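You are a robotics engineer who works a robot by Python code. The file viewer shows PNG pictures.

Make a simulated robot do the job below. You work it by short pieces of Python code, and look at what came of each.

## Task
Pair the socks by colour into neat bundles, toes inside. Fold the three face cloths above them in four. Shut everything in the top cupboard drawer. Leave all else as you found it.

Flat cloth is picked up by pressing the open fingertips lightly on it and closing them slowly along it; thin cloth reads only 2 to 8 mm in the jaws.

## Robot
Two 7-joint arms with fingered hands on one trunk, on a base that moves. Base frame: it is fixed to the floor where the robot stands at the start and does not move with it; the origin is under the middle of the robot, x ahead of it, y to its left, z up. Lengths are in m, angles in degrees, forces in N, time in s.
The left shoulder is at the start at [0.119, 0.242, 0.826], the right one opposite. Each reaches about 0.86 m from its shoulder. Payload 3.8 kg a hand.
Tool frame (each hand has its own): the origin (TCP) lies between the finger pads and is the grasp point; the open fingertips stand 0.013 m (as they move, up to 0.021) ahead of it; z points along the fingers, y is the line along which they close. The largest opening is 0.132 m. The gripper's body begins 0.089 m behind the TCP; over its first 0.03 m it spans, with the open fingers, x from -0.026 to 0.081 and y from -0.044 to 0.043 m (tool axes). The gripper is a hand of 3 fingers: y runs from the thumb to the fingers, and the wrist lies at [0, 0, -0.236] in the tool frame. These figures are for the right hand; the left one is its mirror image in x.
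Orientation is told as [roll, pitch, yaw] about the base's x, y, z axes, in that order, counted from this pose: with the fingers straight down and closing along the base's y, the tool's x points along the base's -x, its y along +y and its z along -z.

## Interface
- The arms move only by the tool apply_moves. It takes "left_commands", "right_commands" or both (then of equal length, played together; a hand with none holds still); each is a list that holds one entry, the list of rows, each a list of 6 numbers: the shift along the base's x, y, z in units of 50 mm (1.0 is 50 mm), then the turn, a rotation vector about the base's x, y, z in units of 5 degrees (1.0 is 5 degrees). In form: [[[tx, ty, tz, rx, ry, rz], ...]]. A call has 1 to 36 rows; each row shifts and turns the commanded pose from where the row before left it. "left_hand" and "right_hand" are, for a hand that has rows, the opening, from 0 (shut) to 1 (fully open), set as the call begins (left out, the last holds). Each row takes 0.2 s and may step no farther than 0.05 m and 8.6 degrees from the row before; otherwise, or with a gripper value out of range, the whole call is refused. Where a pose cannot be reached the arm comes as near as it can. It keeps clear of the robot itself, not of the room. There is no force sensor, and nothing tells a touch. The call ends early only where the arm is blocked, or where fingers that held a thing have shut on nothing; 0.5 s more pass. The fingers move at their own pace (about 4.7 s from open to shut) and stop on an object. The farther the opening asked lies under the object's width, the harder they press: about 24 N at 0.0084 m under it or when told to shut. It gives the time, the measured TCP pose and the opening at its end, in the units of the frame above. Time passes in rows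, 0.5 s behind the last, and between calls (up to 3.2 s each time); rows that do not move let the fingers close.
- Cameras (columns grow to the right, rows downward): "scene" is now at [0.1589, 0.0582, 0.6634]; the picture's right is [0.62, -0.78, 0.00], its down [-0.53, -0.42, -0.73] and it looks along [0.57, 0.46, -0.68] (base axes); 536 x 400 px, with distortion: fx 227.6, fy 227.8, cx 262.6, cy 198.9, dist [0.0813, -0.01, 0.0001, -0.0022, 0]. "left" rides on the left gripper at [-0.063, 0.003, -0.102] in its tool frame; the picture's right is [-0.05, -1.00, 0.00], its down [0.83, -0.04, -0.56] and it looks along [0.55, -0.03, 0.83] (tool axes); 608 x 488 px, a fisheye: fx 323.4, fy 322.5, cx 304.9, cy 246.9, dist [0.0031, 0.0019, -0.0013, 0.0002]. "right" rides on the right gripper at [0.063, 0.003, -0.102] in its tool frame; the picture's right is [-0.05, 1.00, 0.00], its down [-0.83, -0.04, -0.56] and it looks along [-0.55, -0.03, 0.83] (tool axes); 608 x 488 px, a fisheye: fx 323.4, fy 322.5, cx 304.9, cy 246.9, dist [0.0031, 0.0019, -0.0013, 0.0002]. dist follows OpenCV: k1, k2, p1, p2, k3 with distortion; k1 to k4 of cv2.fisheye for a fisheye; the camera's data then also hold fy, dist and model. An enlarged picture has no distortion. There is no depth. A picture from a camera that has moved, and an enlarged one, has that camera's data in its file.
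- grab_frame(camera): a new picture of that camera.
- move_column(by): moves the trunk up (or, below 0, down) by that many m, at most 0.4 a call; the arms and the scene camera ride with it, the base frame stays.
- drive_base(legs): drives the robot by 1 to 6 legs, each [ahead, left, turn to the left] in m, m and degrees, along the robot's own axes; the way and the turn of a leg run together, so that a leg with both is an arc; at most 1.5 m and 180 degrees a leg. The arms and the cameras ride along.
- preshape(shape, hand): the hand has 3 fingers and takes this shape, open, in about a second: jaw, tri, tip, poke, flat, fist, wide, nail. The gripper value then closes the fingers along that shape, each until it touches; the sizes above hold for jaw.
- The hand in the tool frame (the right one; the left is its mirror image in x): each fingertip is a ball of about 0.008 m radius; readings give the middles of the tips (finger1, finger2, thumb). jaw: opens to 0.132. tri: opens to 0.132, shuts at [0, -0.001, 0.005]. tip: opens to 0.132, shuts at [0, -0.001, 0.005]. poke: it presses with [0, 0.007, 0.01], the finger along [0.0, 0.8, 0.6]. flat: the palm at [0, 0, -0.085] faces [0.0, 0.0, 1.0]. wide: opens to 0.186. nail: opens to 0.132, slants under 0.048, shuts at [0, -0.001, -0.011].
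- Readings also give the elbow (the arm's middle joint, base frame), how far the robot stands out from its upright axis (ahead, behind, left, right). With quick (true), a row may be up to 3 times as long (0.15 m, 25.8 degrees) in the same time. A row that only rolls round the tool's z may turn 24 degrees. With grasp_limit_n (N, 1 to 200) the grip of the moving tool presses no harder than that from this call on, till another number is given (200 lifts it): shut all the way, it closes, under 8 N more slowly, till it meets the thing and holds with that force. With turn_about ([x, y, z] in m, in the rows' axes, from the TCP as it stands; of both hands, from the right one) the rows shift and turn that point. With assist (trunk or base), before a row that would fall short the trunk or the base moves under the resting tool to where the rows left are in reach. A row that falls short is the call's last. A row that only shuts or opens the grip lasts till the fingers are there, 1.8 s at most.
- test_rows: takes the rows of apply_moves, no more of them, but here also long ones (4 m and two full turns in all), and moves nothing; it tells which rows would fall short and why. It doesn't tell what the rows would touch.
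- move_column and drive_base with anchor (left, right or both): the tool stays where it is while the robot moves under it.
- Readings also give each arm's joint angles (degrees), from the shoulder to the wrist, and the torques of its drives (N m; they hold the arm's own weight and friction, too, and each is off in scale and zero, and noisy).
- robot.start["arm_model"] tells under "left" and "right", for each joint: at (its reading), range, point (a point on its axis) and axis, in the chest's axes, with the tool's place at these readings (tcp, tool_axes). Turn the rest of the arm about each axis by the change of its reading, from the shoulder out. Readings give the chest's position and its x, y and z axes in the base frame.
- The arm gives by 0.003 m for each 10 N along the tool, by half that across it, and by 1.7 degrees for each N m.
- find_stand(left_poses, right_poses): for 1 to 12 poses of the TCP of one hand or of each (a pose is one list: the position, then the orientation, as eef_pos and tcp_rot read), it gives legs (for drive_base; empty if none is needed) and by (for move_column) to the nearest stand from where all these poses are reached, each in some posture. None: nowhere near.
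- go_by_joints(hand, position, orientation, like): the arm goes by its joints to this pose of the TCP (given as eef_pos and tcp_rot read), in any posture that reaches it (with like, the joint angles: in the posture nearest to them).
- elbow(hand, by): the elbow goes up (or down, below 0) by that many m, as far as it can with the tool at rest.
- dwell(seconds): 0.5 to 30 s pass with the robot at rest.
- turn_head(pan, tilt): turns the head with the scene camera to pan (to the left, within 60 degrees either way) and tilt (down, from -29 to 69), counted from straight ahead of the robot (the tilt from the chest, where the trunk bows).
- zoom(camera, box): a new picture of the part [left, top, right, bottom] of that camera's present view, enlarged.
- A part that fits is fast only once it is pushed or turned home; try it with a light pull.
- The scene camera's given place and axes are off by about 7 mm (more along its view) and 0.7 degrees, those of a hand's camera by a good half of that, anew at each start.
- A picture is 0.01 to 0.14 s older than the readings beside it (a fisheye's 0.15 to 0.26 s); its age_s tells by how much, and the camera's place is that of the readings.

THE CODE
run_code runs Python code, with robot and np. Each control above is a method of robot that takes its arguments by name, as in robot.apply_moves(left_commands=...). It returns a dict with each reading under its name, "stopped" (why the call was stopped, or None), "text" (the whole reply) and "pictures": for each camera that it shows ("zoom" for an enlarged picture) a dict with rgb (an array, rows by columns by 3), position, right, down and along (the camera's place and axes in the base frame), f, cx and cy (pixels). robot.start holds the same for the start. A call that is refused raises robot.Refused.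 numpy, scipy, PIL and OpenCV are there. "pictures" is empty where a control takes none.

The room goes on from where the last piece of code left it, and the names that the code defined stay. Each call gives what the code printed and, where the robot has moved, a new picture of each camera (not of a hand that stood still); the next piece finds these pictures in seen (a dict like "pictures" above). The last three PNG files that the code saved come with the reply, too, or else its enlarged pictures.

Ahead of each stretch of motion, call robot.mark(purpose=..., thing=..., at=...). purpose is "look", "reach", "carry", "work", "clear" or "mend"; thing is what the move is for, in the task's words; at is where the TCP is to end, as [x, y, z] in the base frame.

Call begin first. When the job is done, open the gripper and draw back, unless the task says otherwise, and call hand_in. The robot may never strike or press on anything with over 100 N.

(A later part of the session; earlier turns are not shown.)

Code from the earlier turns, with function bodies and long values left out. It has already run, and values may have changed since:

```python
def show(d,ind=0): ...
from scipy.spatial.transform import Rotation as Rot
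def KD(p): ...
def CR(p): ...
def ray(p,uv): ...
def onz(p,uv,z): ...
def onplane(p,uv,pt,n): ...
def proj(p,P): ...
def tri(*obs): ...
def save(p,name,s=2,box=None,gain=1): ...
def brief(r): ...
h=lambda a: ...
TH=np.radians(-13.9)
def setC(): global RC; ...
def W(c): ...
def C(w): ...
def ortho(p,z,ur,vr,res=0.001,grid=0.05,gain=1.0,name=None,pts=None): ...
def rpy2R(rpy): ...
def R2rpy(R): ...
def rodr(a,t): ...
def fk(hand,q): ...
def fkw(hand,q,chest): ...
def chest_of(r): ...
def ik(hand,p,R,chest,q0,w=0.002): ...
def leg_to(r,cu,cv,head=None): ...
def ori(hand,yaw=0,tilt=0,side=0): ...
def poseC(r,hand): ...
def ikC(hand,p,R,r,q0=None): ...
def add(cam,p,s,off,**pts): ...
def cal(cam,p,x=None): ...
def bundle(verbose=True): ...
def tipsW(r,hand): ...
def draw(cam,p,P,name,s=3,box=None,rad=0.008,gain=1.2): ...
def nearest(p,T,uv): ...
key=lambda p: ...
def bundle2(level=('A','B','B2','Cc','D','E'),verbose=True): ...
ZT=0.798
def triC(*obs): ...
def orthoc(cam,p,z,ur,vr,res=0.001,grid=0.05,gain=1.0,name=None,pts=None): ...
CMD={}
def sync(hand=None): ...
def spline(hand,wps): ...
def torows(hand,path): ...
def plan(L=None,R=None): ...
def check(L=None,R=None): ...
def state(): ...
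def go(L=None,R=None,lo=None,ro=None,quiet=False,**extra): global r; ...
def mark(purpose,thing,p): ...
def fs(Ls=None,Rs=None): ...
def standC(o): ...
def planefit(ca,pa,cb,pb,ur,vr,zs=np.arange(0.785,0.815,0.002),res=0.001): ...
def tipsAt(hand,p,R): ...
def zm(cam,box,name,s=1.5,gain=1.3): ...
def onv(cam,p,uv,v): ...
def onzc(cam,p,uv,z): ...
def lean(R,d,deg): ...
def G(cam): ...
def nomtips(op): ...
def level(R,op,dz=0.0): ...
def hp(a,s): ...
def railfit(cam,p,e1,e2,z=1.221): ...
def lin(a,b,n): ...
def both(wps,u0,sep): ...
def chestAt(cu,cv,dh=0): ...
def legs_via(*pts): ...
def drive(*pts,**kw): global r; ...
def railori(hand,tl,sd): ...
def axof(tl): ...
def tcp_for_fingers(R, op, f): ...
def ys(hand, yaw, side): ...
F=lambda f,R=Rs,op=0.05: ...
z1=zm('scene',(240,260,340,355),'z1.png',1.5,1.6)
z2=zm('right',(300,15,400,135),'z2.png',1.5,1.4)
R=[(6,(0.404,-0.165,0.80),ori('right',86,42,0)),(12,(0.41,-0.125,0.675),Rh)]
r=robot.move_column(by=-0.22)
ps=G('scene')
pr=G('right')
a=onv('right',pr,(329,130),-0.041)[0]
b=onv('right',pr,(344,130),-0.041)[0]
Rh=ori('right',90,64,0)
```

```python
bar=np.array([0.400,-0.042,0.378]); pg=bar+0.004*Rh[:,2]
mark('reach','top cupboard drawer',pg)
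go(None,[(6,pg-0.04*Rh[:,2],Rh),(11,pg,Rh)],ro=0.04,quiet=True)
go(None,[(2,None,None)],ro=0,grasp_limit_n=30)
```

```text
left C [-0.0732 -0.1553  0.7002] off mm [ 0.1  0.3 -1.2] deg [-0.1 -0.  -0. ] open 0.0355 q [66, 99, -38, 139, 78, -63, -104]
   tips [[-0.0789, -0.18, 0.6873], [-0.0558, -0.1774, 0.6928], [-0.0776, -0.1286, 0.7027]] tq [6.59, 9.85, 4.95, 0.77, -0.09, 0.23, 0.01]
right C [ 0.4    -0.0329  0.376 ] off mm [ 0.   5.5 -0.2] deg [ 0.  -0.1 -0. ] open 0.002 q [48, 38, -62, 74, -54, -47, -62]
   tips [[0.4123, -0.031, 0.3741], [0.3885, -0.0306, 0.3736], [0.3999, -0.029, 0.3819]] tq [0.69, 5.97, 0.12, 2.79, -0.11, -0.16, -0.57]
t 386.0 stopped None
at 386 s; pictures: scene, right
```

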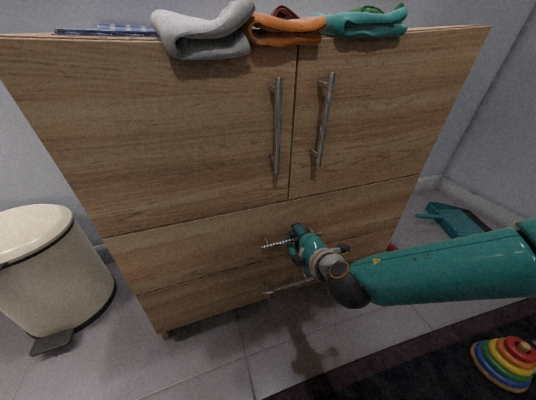

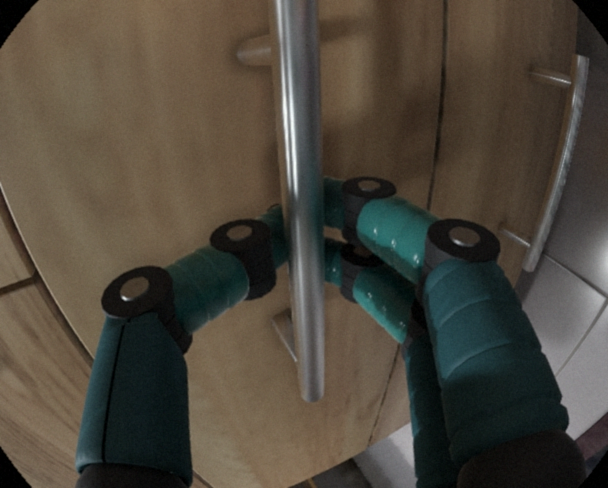

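```python
mark('work','top cupboard drawer',pg+[0,-0.26,0])
go(None,[(6,pg+[0,-0.035,0],Rh)])
```

```text
left C [-0.0733 -0.1558  0.7004] off mm [ 0.  -0.1 -1. ] deg [-0.1 -0.  -0. ] open 0.0355 q [66, 99, -38, 139, 78, -63, -104]
   tips [[-0.079, -0.1805, 0.6875], [-0.0559, -0.1779, 0.693], [-0.0777, -0.129, 0.7029]] tq [6.69, 9.91, 4.87, 0.74, -0.13, 0.17, 0.02]
right C [ 0.3997 -0.0724  0.3755] off mm [-0.3  1.  -0.7] deg [-0.2 -0.1  0.1] open 0.0 q [43, 40, -62, 80, -56, -51, -62]
   tips [[0.4114, -0.0709, 0.3747], [0.3874, -0.0711, 0.3743], [0.3992, -0.0693, 0.3792]] tq [1.45, 7.68, 1.45, 2.6, -0.61, -0.38, -0.56]
t 387.6 stopped None
at 388 s; pictures: scene, right
```

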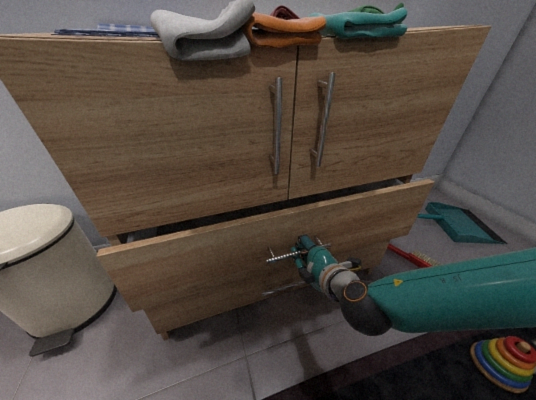

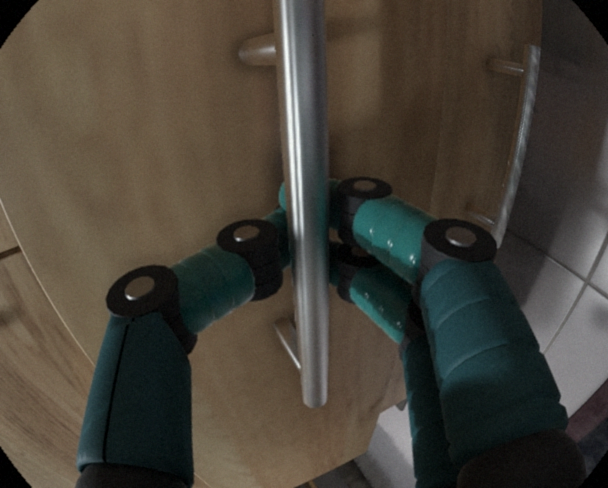

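```python
go(None,[(14,pg+[0,-0.21,0],Rh)])
ps=G('scene'); pl=G('left'); save(ps,'s.png',2,gain=1.4); save(pl,'l.png',1.5,gain=1.8)
```

```text
left C [-0.0733 -0.1556  0.7004] off mm [ 0.1  0.1 -1. ] deg [-0.1 -0.  -0. ] open 0.0355 q [66, 99, -38, 139, 78, -63, -104]
   tips [[-0.079, -0.1802, 0.6875], [-0.0558, -0.1776, 0.693], [-0.0776, -0.1288, 0.7029]] tq [6.46, 9.94, 4.75, 0.93, -0.11, 0.2, 0.02]
right C [ 0.3995 -0.2463  0.3756] off mm [-0.5  2.1 -0.6] deg [-0.2  0.1  0. ] open 0.0 q [26, 42, -69, 92, -70, -65, -58]
   tips [[0.4112, -0.2449, 0.3747], [0.3872, -0.245, 0.3744], [0.399, -0.2433, 0.3793]] tq [-1.4, 5.74, 0.13, 2.12, -0.57, -0.39, -0.49]
t 390.7 stopped None
at 391 s; pictures: scene, right, s.png, l.png
```

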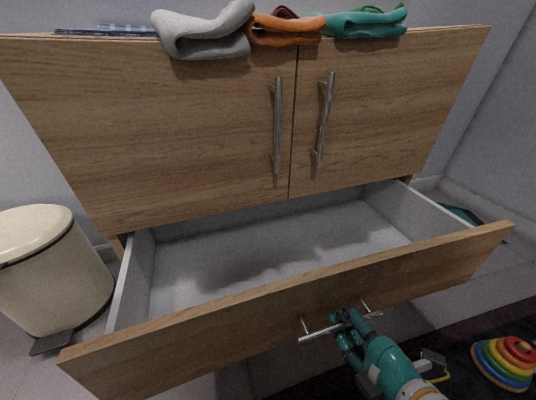

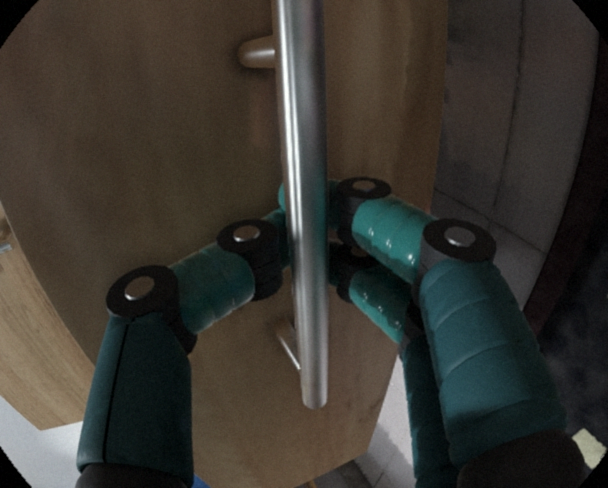

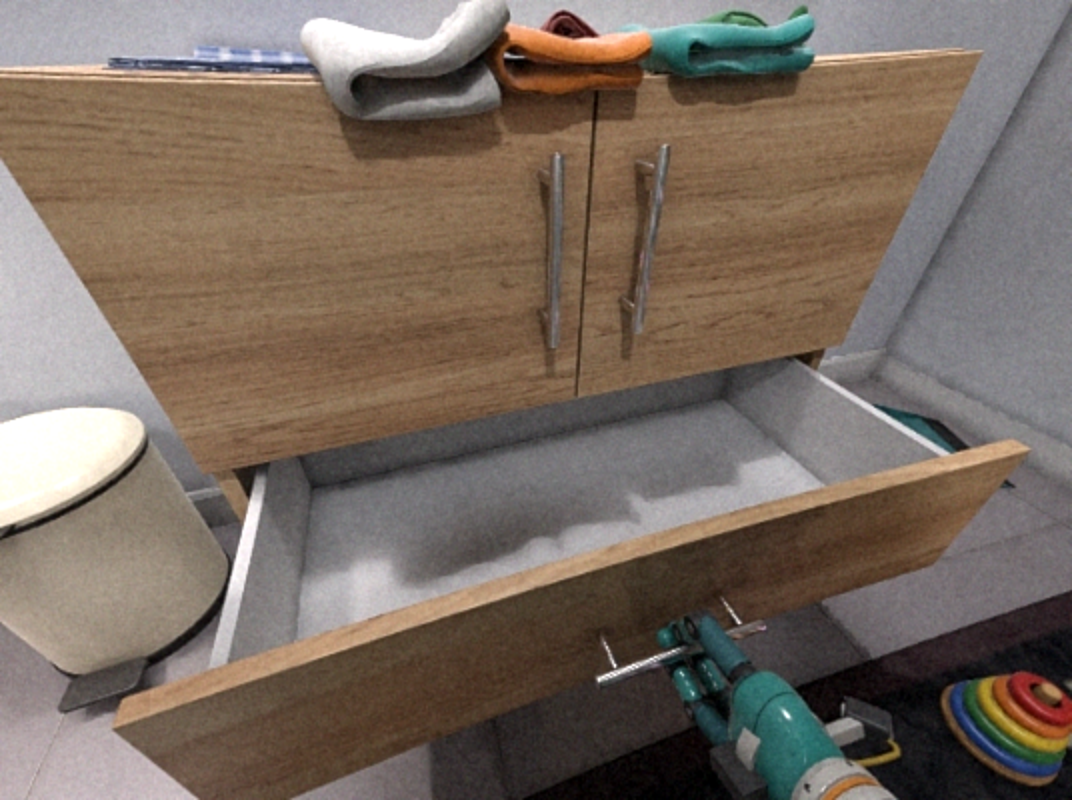

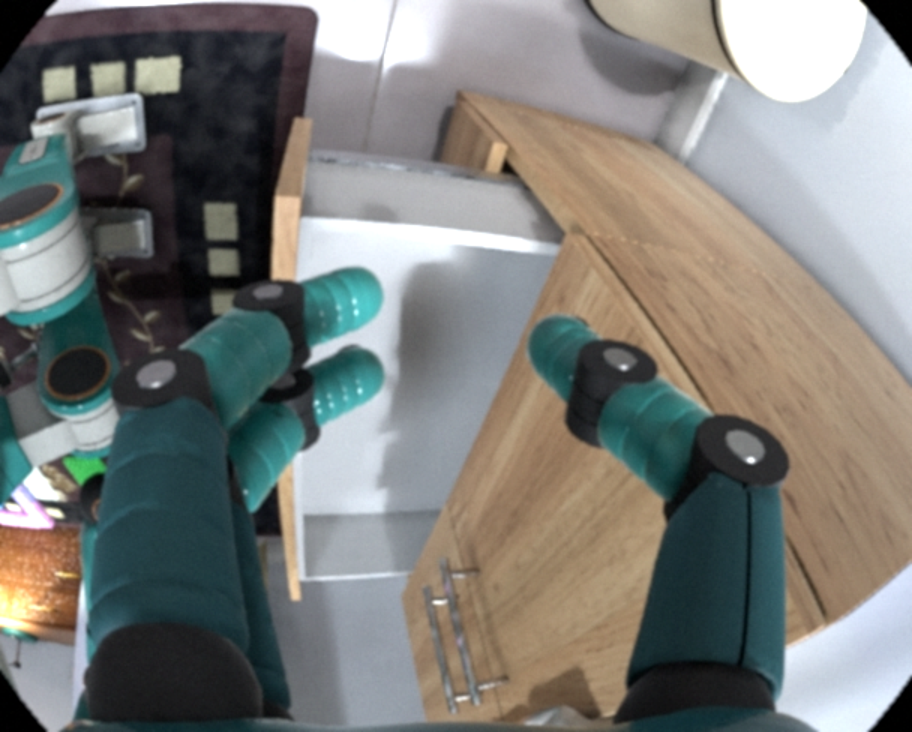

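```python
print('front top corners',triC(('scene',ps,h((115,728))),('left',pl,hp((275,196),1.5))),triC(('scene',ps,h((1029,452))),('left',pl,hp((289,599),1.5))))
for z in (0.29,0.30,0.31,0.32):
    print(z,[onzc('scene',ps,h(p),z)[0].round(3).tolist() for p in [(312,488),(720,398),(297,638),(825,487)]], onzc('left',pl,hp((305,515),1.5),z).round(3),onzc('left',pl,hp((440,511),1.5),z).round(3))
for z in (0.43,0.44,0.45,0.46):
    print(z,[onzc('scene',ps,h(p),z)[0].round(3).tolist() for p in [(268,465),(224,662),(790,362),(940,456)]], onzc('left',pl,hp((302,577),1.5),z).round(3),onzc('left',pl,hp((302,232),1.5),z).round(3))
go(None,[(5,pg+[0,-0.235,0],Rh)])
```

```text
front top corners (array([-0.0015, -0.2173,  0.4777]), [0.0008, 0.0008]) (array([ 0.7809, -0.2231,  0.4828]), [0.0042, 0.0042])
0.29 [[0.036, 0.159, 0.29], [0.767, 0.153, 0.29], [0.035, -0.077, 0.29], [0.767, -0.086, 0.29]] [[ 0.803 -0.178  0.29 ]] [[0.808 0.126 0.29 ]]
0.3 [[0.039, 0.147, 0.3], [0.757, 0.142, 0.3], [0.038, -0.083, 0.3], [0.756, -0.092, 0.3]] [[ 0.783 -0.179  0.3  ]] [[0.789 0.12  0.3  ]]
0.31 [[0.042, 0.136, 0.31], [0.746, 0.131, 0.31], [0.041, -0.09, 0.31], [0.745, -0.098, 0.31]] [[ 0.764 -0.179  0.31 ]] [[0.77  0.113 0.31 ]]
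0.32 [[0.045, 0.125, 0.32], [0.735, 0.12, 0.32], [0.044, -0.096, 0.32], [0.734, -0.105, 0.32]] [[ 0.745 -0.179  0.32 ]] [[0.75  0.107 0.32 ]]
0.43 [[0.03, 0.061, 0.43], [0.029, -0.168, 0.43], [0.773, 0.046, 0.43], [0.772, -0.174, 0.43]] [[ 0.81  -0.192  0.43 ]] [[ 0.053 -0.196  0.43 ]]
0.44 [[0.035, 0.048, 0.44], [0.033, -0.174, 0.44], [0.758, 0.034, 0.44], [0.757, -0.18, 0.44]] [[ 0.783 -0.192  0.44 ]] [[ 0.048 -0.196  0.44 ]]
0.45 [[0.039, 0.036, 0.45], [0.038, -0.181, 0.45], [0.743, 0.022, 0.45], [0.742, -0.187, 0.45]] [[ 0.756 -0.192  0.45 ]] [[ 0.042 -0.196  0.45 ]]
0.46 [[0.044, 0.023, 0.46], [0.042, -0.187, 0.46], [0.728, 0.01, 0.46], [0.727, -0.193, 0.46]] [[ 0.729 -0.192  0.46 ]] [[ 0.036 -0.196  0.46 ]]
left C [-0.0733 -0.1558  0.7004] off mm [ 0.  -0.1 -1. ] deg [-0.1 -0.  -0. ] open 0.0355 q [66, 99, -38, 139, 78, -63, -104]
   tips [[-0.079, -0.1805, 0.6875], [-0.0559, -0.1779, 0.693], [-0.0777, -0.129, 0.7029]] tq [6.57, 9.79, 4.8, 0.81, -0.12, 0.2, 0.02]
right C [ 0.3992 -0.2713  0.3758] off mm [-0.8  2.1 -0.4] deg [-0.1  0.1  0. ] open 0.0 q [24, 42, -70, 93, -72, -67, -57]
   tips [[0.4109, -0.2698, 0.3749], [0.3876, -0.2687, 0.376], [0.3987, -0.2682, 0.3795]] tq [-2.95, 5.88, -0.41, 2.52, -0.18, -0.3, -0.51]
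t 391.9 stopped None
at 392 s; pictures: scene, right
```

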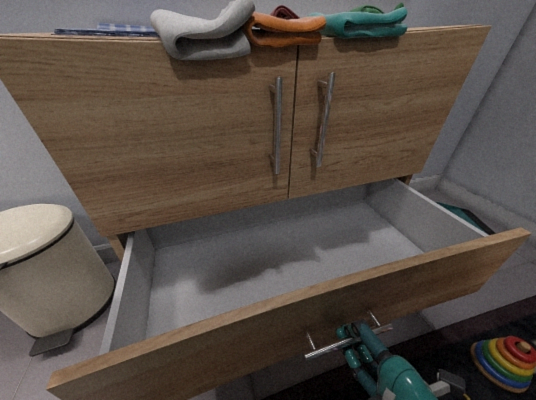

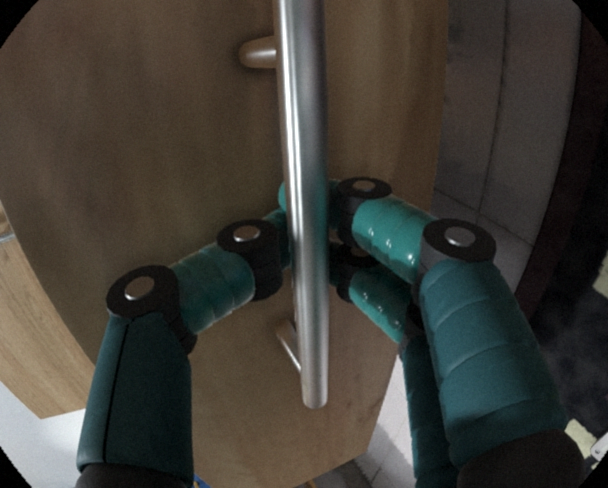

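```python
go(None,[(4,pg+[0,-0.25,0],Rh)])
ps=G('scene')
z1=zm('scene',(140,0,420,90),'z1.png',2.0,1.4)
for nm,pp in [('grey L',(305,30)),('grey low L',(350,120)),('grey low R',(499,110)),('grey up R',(505,5)),('orange L',(490,60)),('orange low R',(640,85)),('orange up R',(650,35)),('teal L',(660,55)),('teal low R',(810,68)),('teal up R',(812,20))]:
    print(nm,onv('scene',ps,h(pp),-0.03).round(3))
print(z1['rgb'].shape)
```

```text
left C [-0.0733 -0.1557  0.7003] off mm [ 0.1  0.  -1.1] deg [-0.1 -0.  -0. ] open 0.0355 q [66, 99, -38, 139, 78, -63, -104]
   tips [[-0.0789, -0.1803, 0.6874], [-0.0558, -0.1777, 0.6929], [-0.0776, -0.1289, 0.7028]] tq [6.69, 9.98, 4.82, 0.83, -0.1, 0.2, 0.01]
right C [ 0.3992 -0.2863  0.3759] off mm [-0.8  2.1 -0.3] deg [-0.2  0.1  0. ] open 0.0 q [22, 42, -70, 93, -74, -68, -57]
   tips [[0.4109, -0.2848, 0.375], [0.3876, -0.2837, 0.3761], [0.3987, -0.2832, 0.3796]] tq [-2.99, 5.7, -0.35, 2.69, -0.76, -0.39, -0.55]
t 393.1 stopped None
grey L [[ 0.188 -0.03   0.823]]
grey low L [[ 0.202 -0.03   0.779]]
grey low R [[ 0.305 -0.03   0.782]]
grey up R [[ 0.313 -0.03   0.837]]
orange L [[ 0.301 -0.03   0.81 ]]
orange low R [[ 0.418 -0.03   0.793]]
orange up R [[ 0.422 -0.03   0.821]]
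teal L [[ 0.432 -0.03   0.81 ]]
teal low R [[ 0.573 -0.03   0.796]]
teal up R [[ 0.561 -0.03   0.825]]
(396, 536, 3)
at 393 s; pictures: scene, right, z1.png
```

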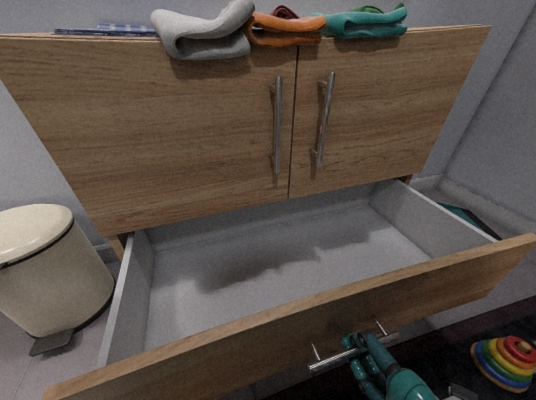

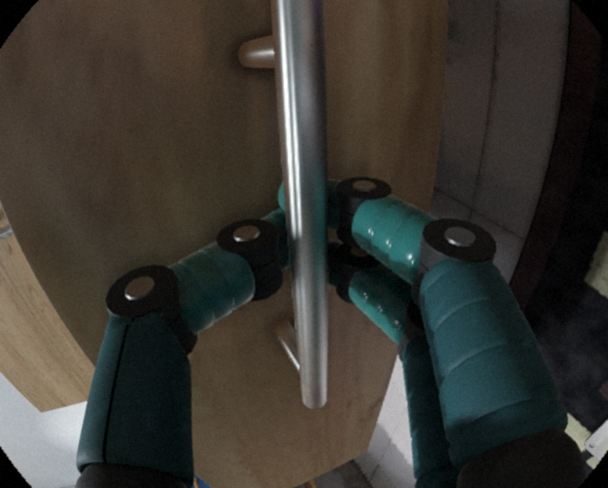

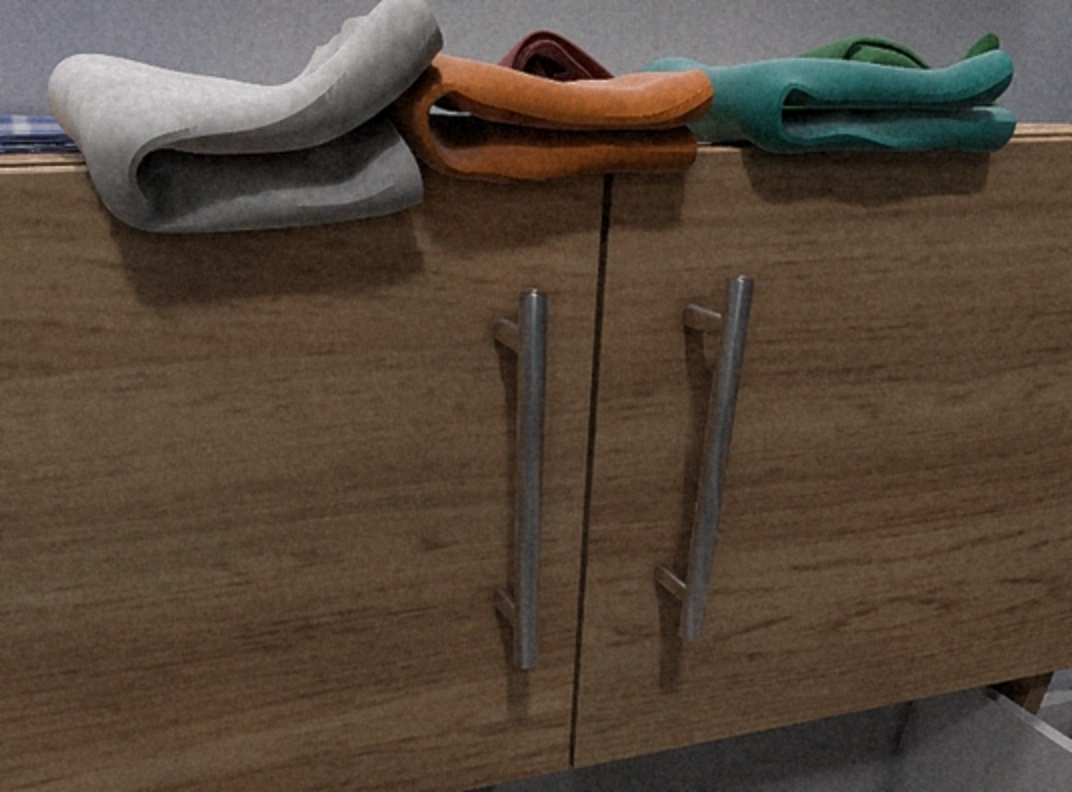

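```python
def hz(az,tau,hand='right',flip=False):
    """fingers lean by tau toward azimuth az (0: +v, +90: -u); thumb underneath (flip: two fingers underneath)"""
    s=-90 if hand=='right' else 90
    return rodr([0,0,1],np.radians(az))@ori(hand,-s if flip else s,tau,0)
def longtest(hand,poses,start=None):
    p0,R0=CMD[hand]; rows=[]
    for p,R in poses:
        p=np.array(p,float); d=RC@(p-p0)/0.05; w=RC@np.degrees(Rot.from_matrix(R@R0.T).as_rotvec())/5
        rows.append(np.r_[d,w].tolist()); p0,R0=p,R
    print(robot.test_rows(**{hand+'_commands':[rows]})['text'])
def qs(hand,poses,q0=None,chest=None):
    q=np.array(r[hand+'_joint angles']) if q0 is None else q0
    for p,R in poses:
        q,e,ea=ik(hand,W(p),RC@R,chest_of(r) if chest is None else chest,q)
        w=np.array(p)-0.236*R[:,2]
        print(np.round(p,3),'wrist',w.round(2),'q',q.round(0).astype(int).tolist(),'err %.3f %.1f'%(e,ea))
p1=CMD['right'][0]-0.03*Rh[:,2]
seq=[(p1,Rh),((0.39,-0.30,0.53),ori('right',60,38,-25)),((0.36,-0.20,0.61),ori('right',20,15,-35)),((0.31,-0.14,0.72),ori('right',-25,18,-30)),((0.26,-0.09,0.83),hz(12,48)),((0.25,-0.015,0.81),hz(0,55)),((0.25,-0.05,0.90),hz(10,50)),((0.24,-0.16,0.82),hz(70,40)),((0.16,-0.125,0.50),hz(90,35)),((0.19,-0.125,0.335),hz(90,40)),((0.24,-0.125,0.36),hz(90,40))]
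qs('right',seq); longtest('right',seq)
```

```text
[ 0.4   -0.315  0.389] wrist [ 0.4  -0.53  0.49] q [19, 43, -72, 96, -76, -71, -57] err 0.000 0.0
[ 0.39 -0.3   0.53] wrist [ 0.48 -0.44  0.7 ] q [24, 81, -65, 140, -39, -45, -32] err 0.000 0.0
[ 0.36 -0.2   0.61] wrist [ 0.49 -0.26  0.8 ] q [59, 93, -60, 137, 59, -26, -40] err 0.000 0.0
[ 0.31 -0.14  0.72] wrist [ 0.43 -0.21  0.91] q [78, 86, -49, 139, 72, -52, 13] err 0.000 0.0
[ 0.26 -0.09  0.83] wrist [ 0.3  -0.26  0.99] q [89, 46, -38, 143, 37, -114, 71] err 0.001 0.1
[ 0.25  -0.015  0.81 ] wrist [ 0.25 -0.21  0.95] q [91, 43, -48, 130, 18, -110, 74] err 0.000 0.0
[ 0.25 -0.05  0.9 ] wrist [ 0.28 -0.23  1.05] q [101, 46, -36, 134, 44, -114, 70] err 0.000 0.0
[ 0.24 -0.16  0.82] wrist [ 0.38 -0.21  1.  ] q [73, 49, -12, 138, 78, -95, 11] err 0.000 0.0
[ 0.16  -0.125  0.5  ] wrist [ 0.3  -0.13  0.69] q [61, 33, -42, 96, 60, -65, -39] err 0.000 0.0
[ 0.19  -0.125  0.335] wrist [ 0.34 -0.13  0.52] q [55, 22, -38, 58, 74, -49, -80] err 0.000 0.0
[ 0.24  -0.125  0.36 ] wrist [ 0.39 -0.13  0.54] q [52, 29, -35, 68, 75, -53, -78] err 0.000 0.0
right hand would fall short: row 5 (row 5: joint 4 at its end (1 is at the shoulder); short by 0.081 m and 32.0 degrees; another posture of the arm reaches the last pose; with assist the robot looks for a place from which the rows are in reach)
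right fingertips at the last pose, as now bent (base frame): [[0.505, 0.005, 0.357], [0.511, 0.028, 0.357], [0.511, 0.015, 0.355]]
at 393 s; pictures: scene
```

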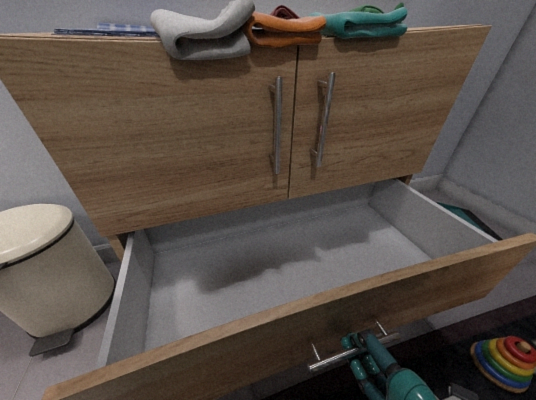

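```python
def chestM(cu,cv,col):
    a=np.interp(-col,[0,0.22,0.34],[-0.017,0.060,0.091]); z=1.183+col; pt=np.interp(-col,[0,0.22,0.34],[7.6,34.8,41.9])
    Rz=rodr([0,0,1],np.radians(90)+TH)
    return W([cu,cv+a,z]),Rz@rodr([0,1,0],np.radians(pt))
print(chest_of(r),chestM(0.184,-0.581,-0.22))
key=[((0.25,-0.07,0.84),hz(0,52)),((0.25,-0.015,0.81),hz(0,52)),((0.365,-0.07,0.84),hz(0,52)),((0.365,-0.015,0.81),hz(0,52)),((0.51,-0.07,0.84),hz(0,52)),((0.51,-0.015,0.81),hz(0,52)),((0.51,-0.13,0.88),hz(45,45)),((0.45,-0.13,0.7),hz(90,35)),
((0.19,-0.13,0.335),hz(90,40)),((0.35,-0.13,0.335),hz(90,40)),((0.51,-0.13,0.335),hz(90,40)),((0.55,-0.13,0.35),hz(90,35)),((0.66,-0.10,0.335),ori('right',0,8,0)),((0.45,0.23,0.82),ori('right',0,35,0)),((0.61,0.15,0.82),ori('right',0,30,0))]
for st in [(0.184,-0.581,-0.22),(0.22,-0.645,-0.22),(0.22,-0.645,-0.26),(0.22,-0.62,-0.18)]:
    print(st); qs('right',key,np.array([85,45,-45,120,30,-100,70.]),chestM(*st))
```

```text
(array([ 0.3582, -0.3559,  0.9645]), array([[ 0.1992, -0.9701,  0.1385],
       [ 0.7966,  0.2427,  0.5537],
       [-0.5708,  0.    ,  0.8211]])) (array([ 0.3595, -0.3559,  0.963 ]), array([[ 0.1973, -0.9707,  0.1371],
       [ 0.7971,  0.2402,  0.554 ],
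       [-0.5707,  0.    ,  0.8211]]))
(0.184, -0.581, -0.22)
[ 0.25 -0.07  0.84] wrist [ 0.25 -0.26  0.99] q [108, 49, -60, 138, 39, -114, 95] err 0.000 0.0
[ 0.25  -0.015  0.81 ] wrist [ 0.25 -0.2   0.96] q [105, 51, -63, 129, 33, -103, 90] err 0.000 0.0
[ 0.365 -0.07   0.84 ] wrist [ 0.36 -0.26  0.99] q [77, 54, -22, 143, 34, -114, 64] err 0.014 1.4
[ 0.365 -0.015  0.81 ] wrist [ 0.36 -0.2   0.96] q [73, 55, -25, 137, 27, -103, 61] err 0.000 0.0
[ 0.51 -0.07  0.84] wrist [ 0.51 -0.26  0.99] q [44, 58, 21, 143, 45, -99, 38] err 0.000 0.0
[ 0.51  -0.015  0.81 ] wrist [ 0.51 -0.2   0.96] q [46, 55, 13, 133, 38, -91, 35] err 0.000 0.0
[ 0.51 -0.13  0.88] wrist [ 0.63 -0.25  1.05] q [48, 56, 44, 127, 92, -110, -5] err 0.000 0.0
[ 0.45 -0.13  0.7 ] wrist [ 0.59 -0.13  0.89] q [46, 48, 17, 112, 86, -110, -55] err 0.000 0.0
[ 0.19  -0.13   0.335] wrist [ 0.34 -0.13  0.52] q [49, 11, -15, 60, 55, -61, -86] err 0.000 0.0
[ 0.35  -0.13   0.335] wrist [ 0.5  -0.13  0.52] q [45, 24, -6, 60, 66, -69, -100] err 0.000 0.0
[ 0.51  -0.13   0.335] wrist [ 0.66 -0.13  0.52] q [51, 35, 2, 35, 76, -77, -124] err 0.000 0.0
[ 0.55 -0.13  0.35] wrist [ 0.69 -0.13  0.54] q [48, 39, 1, 42, 74, -77, -119] err 0.000 0.0
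[ 0.66  -0.1    0.335] wrist [ 0.66 -0.13  0.57] q [42, 41, -3, 58, 43, -61, -97] err 0.000 0.0
[0.45 0.23 0.82] wrist [0.45 0.09 1.01] q [100, 38, -10, 57, 29, -86, -77] err 0.000 0.0
[0.61 0.15 0.82] wrist [0.61 0.03 1.02] q [87, 54, 2, 68, 40, -96, -88] err 0.000 0.0
(0.22, -0.645, -0.22)
[ 0.25 -0.07  0.84] wrist [ 0.25 -0.26  0.99] q [99, 37, -47, 122, 24, -113, 74] err 0.000 0.0
[ 0.25  -0.015  0.81 ] wrist [ 0.25 -0.2   0.96] q [97, 38, -49, 112, 22, -101, 71] err 0.000 0.0
[ 0.365 -0.07   0.84 ] wrist [ 0.36 -0.26  0.99] q [87, 56, -36, 133, 33, -105, 70] err 0.000 0.0
[ 0.365 -0.015  0.81 ] wrist [ 0.36 -0.2   0.96] q [86, 55, -39, 122, 29, -94, 66] err 0.000 0.0
[ 0.51 -0.07  0.84] wrist [ 0.51 -0.26  0.99] q [58, 77, -6, 134, 45, -84, 57] err 0.000 0.0
[ 0.51  -0.015  0.81 ] wrist [ 0.51 -0.2   0.96] q [63, 71, -14, 123, 39, -79, 51] err 0.000 0.0
[ 0.51 -0.13  0.88] wrist [ 0.63 -0.25  1.05] q [52, 65, 26, 120, 88, -94, -4] err 0.000 0.0
[ 0.45 -0.13  0.7 ] wrist [ 0.59 -0.13  0.89] q [57, 53, 1, 101, 87, -100, -55] err 0.000 0.0
[ 0.19  -0.13   0.335] wrist [ 0.34 -0.13  0.52] q [68, 8, -21, 31, 67, -53, -94] err 0.000 0.0
[ 0.35  -0.13   0.335] wrist [ 0.5  -0.13  0.52] q [60, 23, -15, 39, 74, -63, -104] err 0.000 0.0
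[ 0.51  -0.13   0.335] wrist [ 0.66 -0.13  0.52] q [68, 32, -3, 11, 76, -71, -131] err 0.008 1.1
[ 0.55 -0.13  0.35] wrist [ 0.69 -0.13  0.54] q [69, 35, -5, 11, 74, -72, -130] err 0.001 0.2
[ 0.66  -0.1    0.335] wrist [ 0.66 -0.13  0.57] q [56, 39, -12, 43, 44, -58, -96] err 0.000 0.0
[0.45 0.23 0.82] wrist [0.45 0.09 1.01] q [123, 30, -33, 11, 45, -62, -85] err 0.007 0.9
[0.61 0.15 0.82] wrist [0.61 0.03 1.02] q [125, 44, -27, 3, 48, -70, -106] err 0.018 2.6
(0.22, -0.645, -0.26)
[ 0.25 -0.07  0.84] wrist [ 0.25 -0.26  0.99] q [111, 41, -50, 124, 35, -114, 81] err 0.000 0.0
[ 0.25  -0.015  0.81 ] wrist [ 0.25 -0.2   0.96] q [108, 42, -53, 114, 31, -103, 76] err 0.000 0.0
[ 0.365 -0.07   0.84 ] wrist [ 0.36 -0.26  0.99] q [101, 63, -40, 134, 43, -105, 76] err 0.000 0.0
[ 0.365 -0.015  0.81 ] wrist [ 0.36 -0.2   0.96] q [98, 62, -44, 124, 38, -95, 71] err 0.000 0.0
[ 0.51 -0.07  0.84] wrist [ 0.51 -0.26  0.99] q [72, 97, -18, 135, 57, -73, 67] err 0.000 0.0
[ 0.51  -0.015  0.81 ] wrist [ 0.51 -0.2   0.96] q [76, 86, -26, 125, 49, -73, 61] err 0.000 0.0
[ 0.51 -0.13  0.88] wrist [ 0.63 -0.25  1.05] q [103, 122, -55, 122, 127, -47, -19] err 0.000 0.0
[ 0.45 -0.13  0.7 ] wrist [ 0.59 -0.13  0.89] q [94, 93, -62, 106, 124, -61, -63] err 0.000 0.0
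[ 0.19  -0.13   0.335] wrist [ 0.34 -0.13  0.52] q [80, 30, -76, 55, 108, -33, -75] err 0.000 0.0
[ 0.35  -0.13   0.335] wrist [ 0.5  -0.13  0.52] q [71, 46, -66, 60, 117, -42, -93] err 0.000 0.0
[ 0.51  -0.13   0.335] wrist [ 0.66 -0.13  0.52] q [66, 51, -57, 42, 127, -59, -117] err 0.000 0.0
[ 0.55 -0.13  0.35] wrist [ 0.69 -0.13  0.54] q [66, 57, -58, 47, 125, -58, -113] err 0.000 0.0
[ 0.66  -0.1    0.335] wrist [ 0.66 -0.13  0.57] q [70, 64, -69, 61, 80, -41, -73] err 0.000 0.0
[0.45 0.23 0.82] wrist [0.45 0.09 1.01] q [131, 34, -65, 11, 75, -64, -83] err 0.003 0.4
[0.61 0.15 0.82] wrist [0.61 0.03 1.02] q [132, 46, -58, 3, 77, -74, -105] err 0.021 3.0
(0.22, -0.62, -0.18)
[ 0.25 -0.07  0.84] wrist [ 0.25 -0.26  0.99] q [90, 36, -52, 124, 20, -111, 77] err 0.000 0.0
[ 0.25  -0.015  0.81 ] wrist [ 0.25 -0.2   0.96] q [89, 37, -53, 113, 18, -99, 74] err 0.000 0.0
[ 0.365 -0.07   0.84 ] wrist [ 0.36 -0.26  0.99] q [79, 57, -42, 135, 28, -101, 74] err 0.000 0.0
[ 0.365 -0.015  0.81 ] wrist [ 0.36 -0.2   0.96] q [78, 55, -45, 124, 24, -90, 70] err 0.000 0.0
[ 0.51 -0.07  0.84] wrist [ 0.51 -0.26  0.99] q [58, 90, -27, 137, 40, -69, 73] err 0.000 0.0
[ 0.51  -0.015  0.81 ] wrist [ 0.51 -0.2   0.96] q [62, 81, -33, 125, 36, -66, 66] err 0.000 0.0
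[ 0.51 -0.13  0.88] wrist [ 0.63 -0.25  1.05] q [86, 119, -61, 126, 123, -32, -23] err 0.000 0.0
[ 0.45 -0.13  0.7 ] wrist [ 0.59 -0.13  0.89] q [81, 86, -67, 103, 120, -53, -68] err 0.000 0.0
[ 0.19  -0.13   0.335] wrist [ 0.34 -0.13  0.52] q [72, 6, -71, 11, 129, -41, -112] err 0.011 1.1
[ 0.35  -0.13   0.335] wrist [ 0.5  -0.13  0.52] q [68, 20, -69, 11, 137, -53, -125] err 0.003 0.4
[ 0.51  -0.13   0.335] wrist [ 0.66 -0.13  0.52] q [64, 33, -69, 11, 142, -61, -135] err 0.023 3.2
[ 0.55 -0.13  0.35] wrist [ 0.69 -0.13  0.54] q [65, 36, -73, 11, 143, -61, -134] err 0.015 2.1
[ 0.66  -0.1    0.335] wrist [ 0.66 -0.13  0.57] q [68, 32, -88, 3, 128, -39, -119] err 0.002 0.2
[0.45 0.23 0.82] wrist [0.45 0.09 1.01] q [121, 34, -103, 19, 110, -51, -78] err 0.000 0.0
[0.61 0.15 0.82] wrist [0.61 0.03 1.02] q [123, 66, -106, 54, 109, -50, -78] err 0.000 0.0
at 393 s; pictures: none, as the robot has not moved
```

```python
key2=[((0.25,-0.045,0.81),hz(0,66)),((0.25,-0.011,0.81),hz(0,66)),((0.365,-0.045,0.81),hz(0,66)),((0.51,-0.045,0.81),hz(0,66))]+key[6:]
qs('right',key2,np.array([85,45,-45,120,30,-100,70.]),chestM(0.20,-0.626,-0.22))
mark('clear','top cupboard drawer',CMD['right'][0]+[0,-0.05,0])
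go(None,[(3,CMD['right'][0]+[0,0.002,0],Rh),(5,None,None)],ro=0.036,quiet=True)
print(r['right_opening'])
drive((0.20,-0.626,0)); state()
```

```text
[ 0.25  -0.045  0.81 ] wrist [ 0.25 -0.26  0.91] q [90, 41, -55, 128, 3, -105, 76] err 0.000 0.0
[ 0.25  -0.011  0.81 ] wrist [ 0.25 -0.23  0.91] q [91, 42, -54, 122, 4, -99, 75] err 0.000 0.0
[ 0.365 -0.045  0.81 ] wrist [ 0.36 -0.26  0.91] q [79, 64, -46, 138, 10, -92, 77] err 0.000 0.0
[ 0.51  -0.045  0.81 ] wrist [ 0.51 -0.26  0.91] q [67, 101, -45, 138, 13, -57, 94] err 0.000 0.0
[ 0.51 -0.13  0.88] wrist [ 0.63 -0.25  1.05] q [111, 123, -74, 124, 126, -43, -25] err 0.000 0.0
[ 0.45 -0.13  0.7 ] wrist [ 0.59 -0.13  0.89] q [98, 94, -78, 105, 128, -54, -72] err 0.000 0.0
[ 0.19  -0.13   0.335] wrist [ 0.34 -0.13  0.52] q [77, 26, -80, 45, 124, -32, -92] err 0.000 0.0
[ 0.35  -0.13   0.335] wrist [ 0.5  -0.13  0.52] q [69, 41, -72, 47, 130, -42, -108] err 0.000 0.0
[ 0.51  -0.13   0.335] wrist [ 0.66 -0.13  0.52] q [70, 38, -69, 11, 143, -67, -135] err 0.004 0.6
[ 0.55 -0.13  0.35] wrist [ 0.69 -0.13  0.54] q [72, 38, -71, 3, 141, -71, -137] err 0.001 0.1
[ 0.66  -0.1    0.335] wrist [ 0.66 -0.13  0.57] q [75, 37, -84, 3, 126, -45, -122] err 0.023 2.5
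[0.45 0.23 0.82] wrist [0.45 0.09 1.01] q [129, 43, -98, 29, 102, -55, -74] err 0.000 0.0
[0.61 0.15 0.82] wrist [0.61 0.03 1.02] q [129, 71, -99, 53, 104, -57, -80] err 0.000 0.0
0.0351
base [ 0.201 -0.631  0.   ] 0.1 None
left C [-0.0596 -0.2002  0.7003] off mm [0. 0. 0.] deg [0. 0. 0.] open 0.0355 q [66, 99, -38, 139, 78, -63, -104]
   tips [[-0.0652, -0.2249, 0.6874], [-0.042, -0.2222, 0.6929], [-0.064, -0.1734, 0.7028]] tq [6.19, 10.0, 4.81, 0.91, -0.15, 0.21, 0.05]
right C [ 0.4142 -0.3296  0.375 ] off mm [0. 0. 0.] deg [0. 0. 0.] open 0.0359 q [22, 42, -70, 93, -74, -68, -57]
   tips [[0.4258, -0.3368, 0.3503], [0.4024, -0.337, 0.3494], [0.4142, -0.3148, 0.3973]] tq [-2.09, 6.07, 0.28, 2.8, -0.89, -0.38, -0.6]
t 396.4 stopped None
at 396 s; pictures: scene, right, left
```

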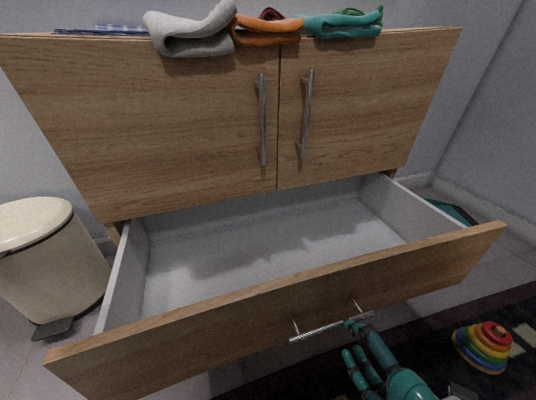

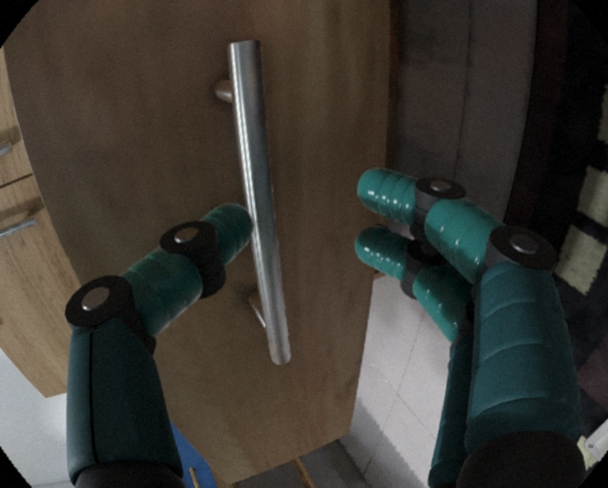

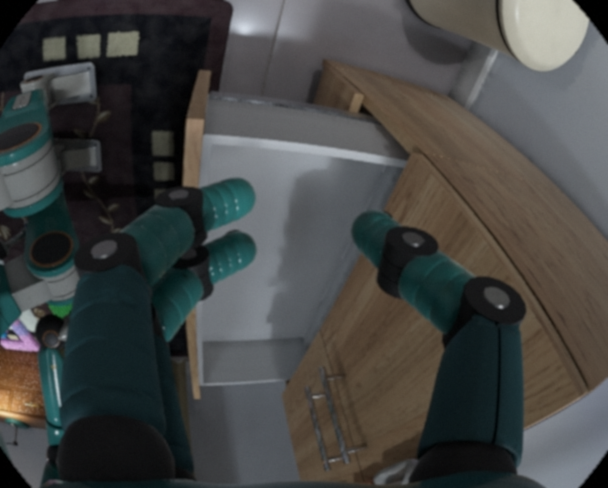

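```python
Rg=hz(0,66)
R=[(6,(0.413,-0.337,0.46),ori('right',80,52,-14)),(12,(0.395,-0.305,0.555),ori('right',52,36,-33)),(19,(0.355,-0.21,0.635),ori('right',5,24,-40)),(27,(0.29,-0.13,0.735),ori('right',-45,40,-26)),(35,(0.25,-0.085,0.80),Rg)]
qs('right',[(p,Rr) for _,p,Rr in R])
check(None,R)
```

```text
[ 0.413 -0.337  0.46 ] wrist [ 0.46 -0.52  0.6 ] q [21, 63, -69, 122, -59, -58, -51] err 0.000 0.0
[ 0.395 -0.305  0.555] wrist [ 0.52 -0.44  0.71] q [26, 85, -57, 139, -32, -32, -19] err 0.000 0.0
[ 0.355 -0.21   0.635] wrist [ 0.5 -0.3  0.8] q [61, 92, -62, 137, 39, -21, -8] err 0.000 0.0
[ 0.29  -0.13   0.735] wrist [ 0.39 -0.28  0.89] q [75, 69, -47, 142, 35, -69, 45] err 0.000 0.0
[ 0.25  -0.085  0.8  ] wrist [ 0.25 -0.3   0.9 ] q [83, 37, -54, 134, -5, -111, 72] err 0.000 0.0
right_commands 35 max step 0.020 m 8.0 deg
every row is in reach
right fingertips at the last pose, as now bent (base frame): [[0.52, 0.069, 0.821], [0.544, 0.064, 0.821], [0.527, 0.045, 0.773]]
at 396 s; pictures: scene
```

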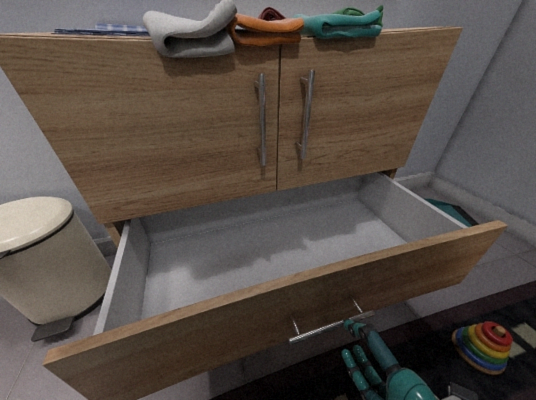

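```python
mark('reach','grey face cloth',(0.25,-0.011,0.805))
go(None,R,ro=0.05)
pr=G('right'); ps=G('scene')
z1=zm('scene',(120,0,280,100),'z1.png',1.6,1.4)
```

```text
left C [-0.0595 -0.2003  0.7001] off mm [ 0.  -0.1 -0.2] deg [0. 0. 0.] open 0.0355 q [66, 99, -38, 139, 78, -63, -104]
   tips [[-0.0651, -0.225, 0.6872], [-0.042, -0.2223, 0.6927], [-0.064, -0.1735, 0.7026]] tq [6.3, 10.27, 4.88, 0.71, -0.1, 0.25, -0.01]
right C [ 0.2497 -0.0849  0.7999] off mm [-0.3  0.1 -0.1] deg [-0.   0.1  0.1] open 0.0495 q [81, 36, -52, 134, -7, -111, 69]
   tips [[0.2377, -0.0671, 0.8278], [0.2617, -0.0668, 0.8282], [0.2503, -0.0953, 0.767]] tq [6.61, 5.07, 3.64, 2.22, -0.84, 0.28, -0.54]
t 403.8 stopped None
at 404 s; pictures: scene, right, z1.png
```

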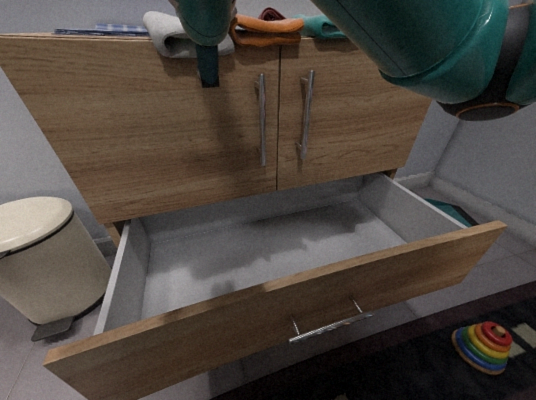

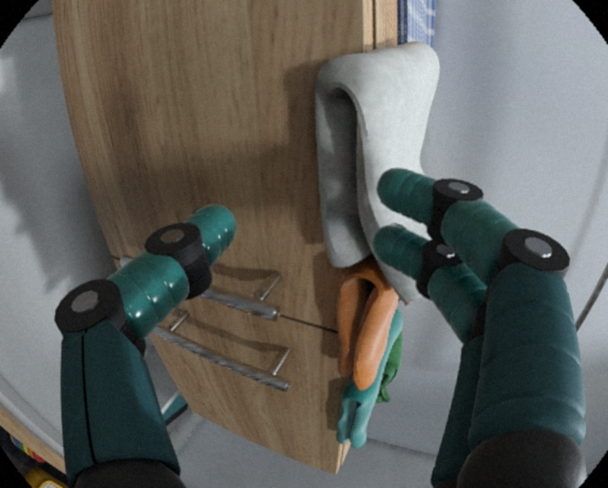

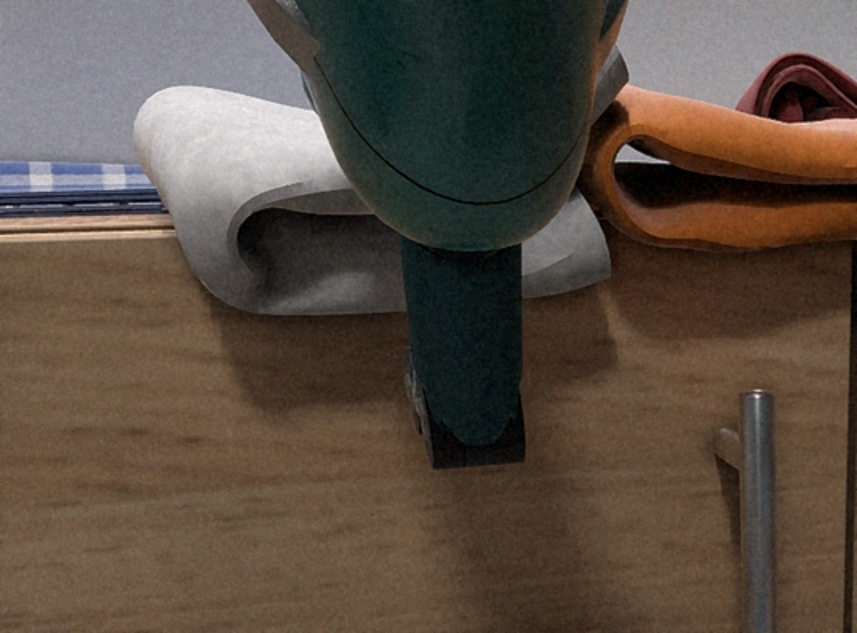

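```python
for v in (-0.025,-0.035,-0.045):
    print(v,'lower',onv('right',pr,(319,170),v).round(3),'upper',onv('right',pr,(358,170),v).round(3),'scene lower',onv('scene',z1,hp((400,312),1.6),v).round(3))
print('lower R corner',triC(('right',pr,(333,266)),('scene',z1,hp((610,277),1.6))))
print('table edge',onv('right',pr,(363,30),-0.003),onzc('right',pr,(363,30),ZT))
print('handle top',triC(('right',pr,(278,315)),('scene',z1,hp((758,393),1.6))))
```

```text
-0.025 lower [[ 0.252 -0.025  0.782]] upper [[ 0.249 -0.025  0.803]] scene lower [[ 0.246 -0.025  0.778]]
-0.035 lower [[ 0.248 -0.035  0.786]] upper [[ 0.246 -0.035  0.805]] scene lower [[ 0.245 -0.035  0.778]]
-0.045 lower [[ 0.244 -0.045  0.79 ]] upper [[ 0.242 -0.045  0.808]] scene lower [[ 0.245 -0.045  0.779]]
lower R corner (array([ 0.3091, -0.0275,  0.787 ]), [0.0033, 0.0033])
table edge [[ 0.1792 -0.003   0.8   ]] [[0.1786 0.0048 0.798 ]]
handle top (array([ 0.3486, -0.0436,  0.755 ]), [0.0019, 0.0019])
at 404 s; pictures: none, as the robot has not moved
```

```python
Rr=rodr([0,1,0],np.radians(18))@hz(0,66)
def tcp_for_thumb(R,op,t): return np.array(t)-(nomtips(op)@R.T)[2]
pa=tcp_for_thumb(Rr,0.064,(0.240,-0.0165,0.766)); pb=tcp_for_thumb(Rr,0.006,(0.247,-0.0165,0.797))
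print(pa,pb,(nomtips(0.064)@Rr.T+pa).round(3),(nomtips(0.006)@Rr.T+pb).round(3))
go(None,[(4,pa+[0,-0.035,0],Rr),(9,pa,Rr)],ro=0.064)
pr=G('right'); save(pr,'a.png',1.3)
go(None,[(9,pb,Rr),(12,None,None)],ro=0,grasp_limit_n=12)
pr=G('right'); save(pr,'b.png',1.3)
```

```text
[ 0.2521 -0.0037  0.8032] [ 0.2509 -0.0155  0.8091] [[ 0.251  0.017  0.84 ]
 [ 0.274  0.017  0.833]
 [ 0.24  -0.016  0.766]] [[ 0.242 -0.006  0.821]
 [ 0.265 -0.006  0.813]
 [ 0.247 -0.016  0.797]]
left C [-0.0595 -0.2003  0.7002] off mm [ 0.  -0.1 -0.1] deg [0. 0. 0.] open 0.0355 q [66, 99, -38, 139, 78, -63, -104]
   tips [[-0.0651, -0.225, 0.6873], [-0.042, -0.2223, 0.6928], [-0.064, -0.1735, 0.7027]] tq [6.63, 9.53, 4.72, 0.72, -0.11, 0.23, 0.02]
right C [ 0.252  -0.0035  0.8028] off mm [-0.1  0.2 -0.4] deg [ 0.1 -0.3 -0. ] open 0.0632 q [77, 38, -40, 123, 0, -88, 77]
   tips [[0.2503, 0.0175, 0.8392], [0.2746, 0.0173, 0.8322], [0.2397, -0.0169, 0.7656]] tq [7.64, 4.62, 4.01, 2.28, -1.01, 0.3, -0.56]
t 405.9 stopped None
left C [-0.0595 -0.2003  0.7002] off mm [ 0.  -0.1 -0.1] deg [0. 0. 0.] open 0.0355 q [66, 99, -38, 139, 78, -63, -104]
   tips [[-0.0651, -0.225, 0.6873], [-0.042, -0.2223, 0.6928], [-0.064, -0.1735, 0.7027]] tq [6.7, 9.94, 4.71, 0.68, -0.11, 0.2, 0.02]
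right C [ 0.2509 -0.0155  0.8088] off mm [-0.  -0.  -0.3] deg [0.2 0.2 0. ] open 0.0078 q [77, 38, -40, 126, 0, -90, 78]
   tips [[0.2431, -0.003, 0.8242], [0.2675, -0.0027, 0.8221], [0.2478, -0.0146, 0.7999]] tq [7.75, 5.05, 3.81, 1.8, -0.81, 0.29, -0.57]
t 413.3 stopped None
at 413 s; pictures: scene, right, a.png, b.png
```

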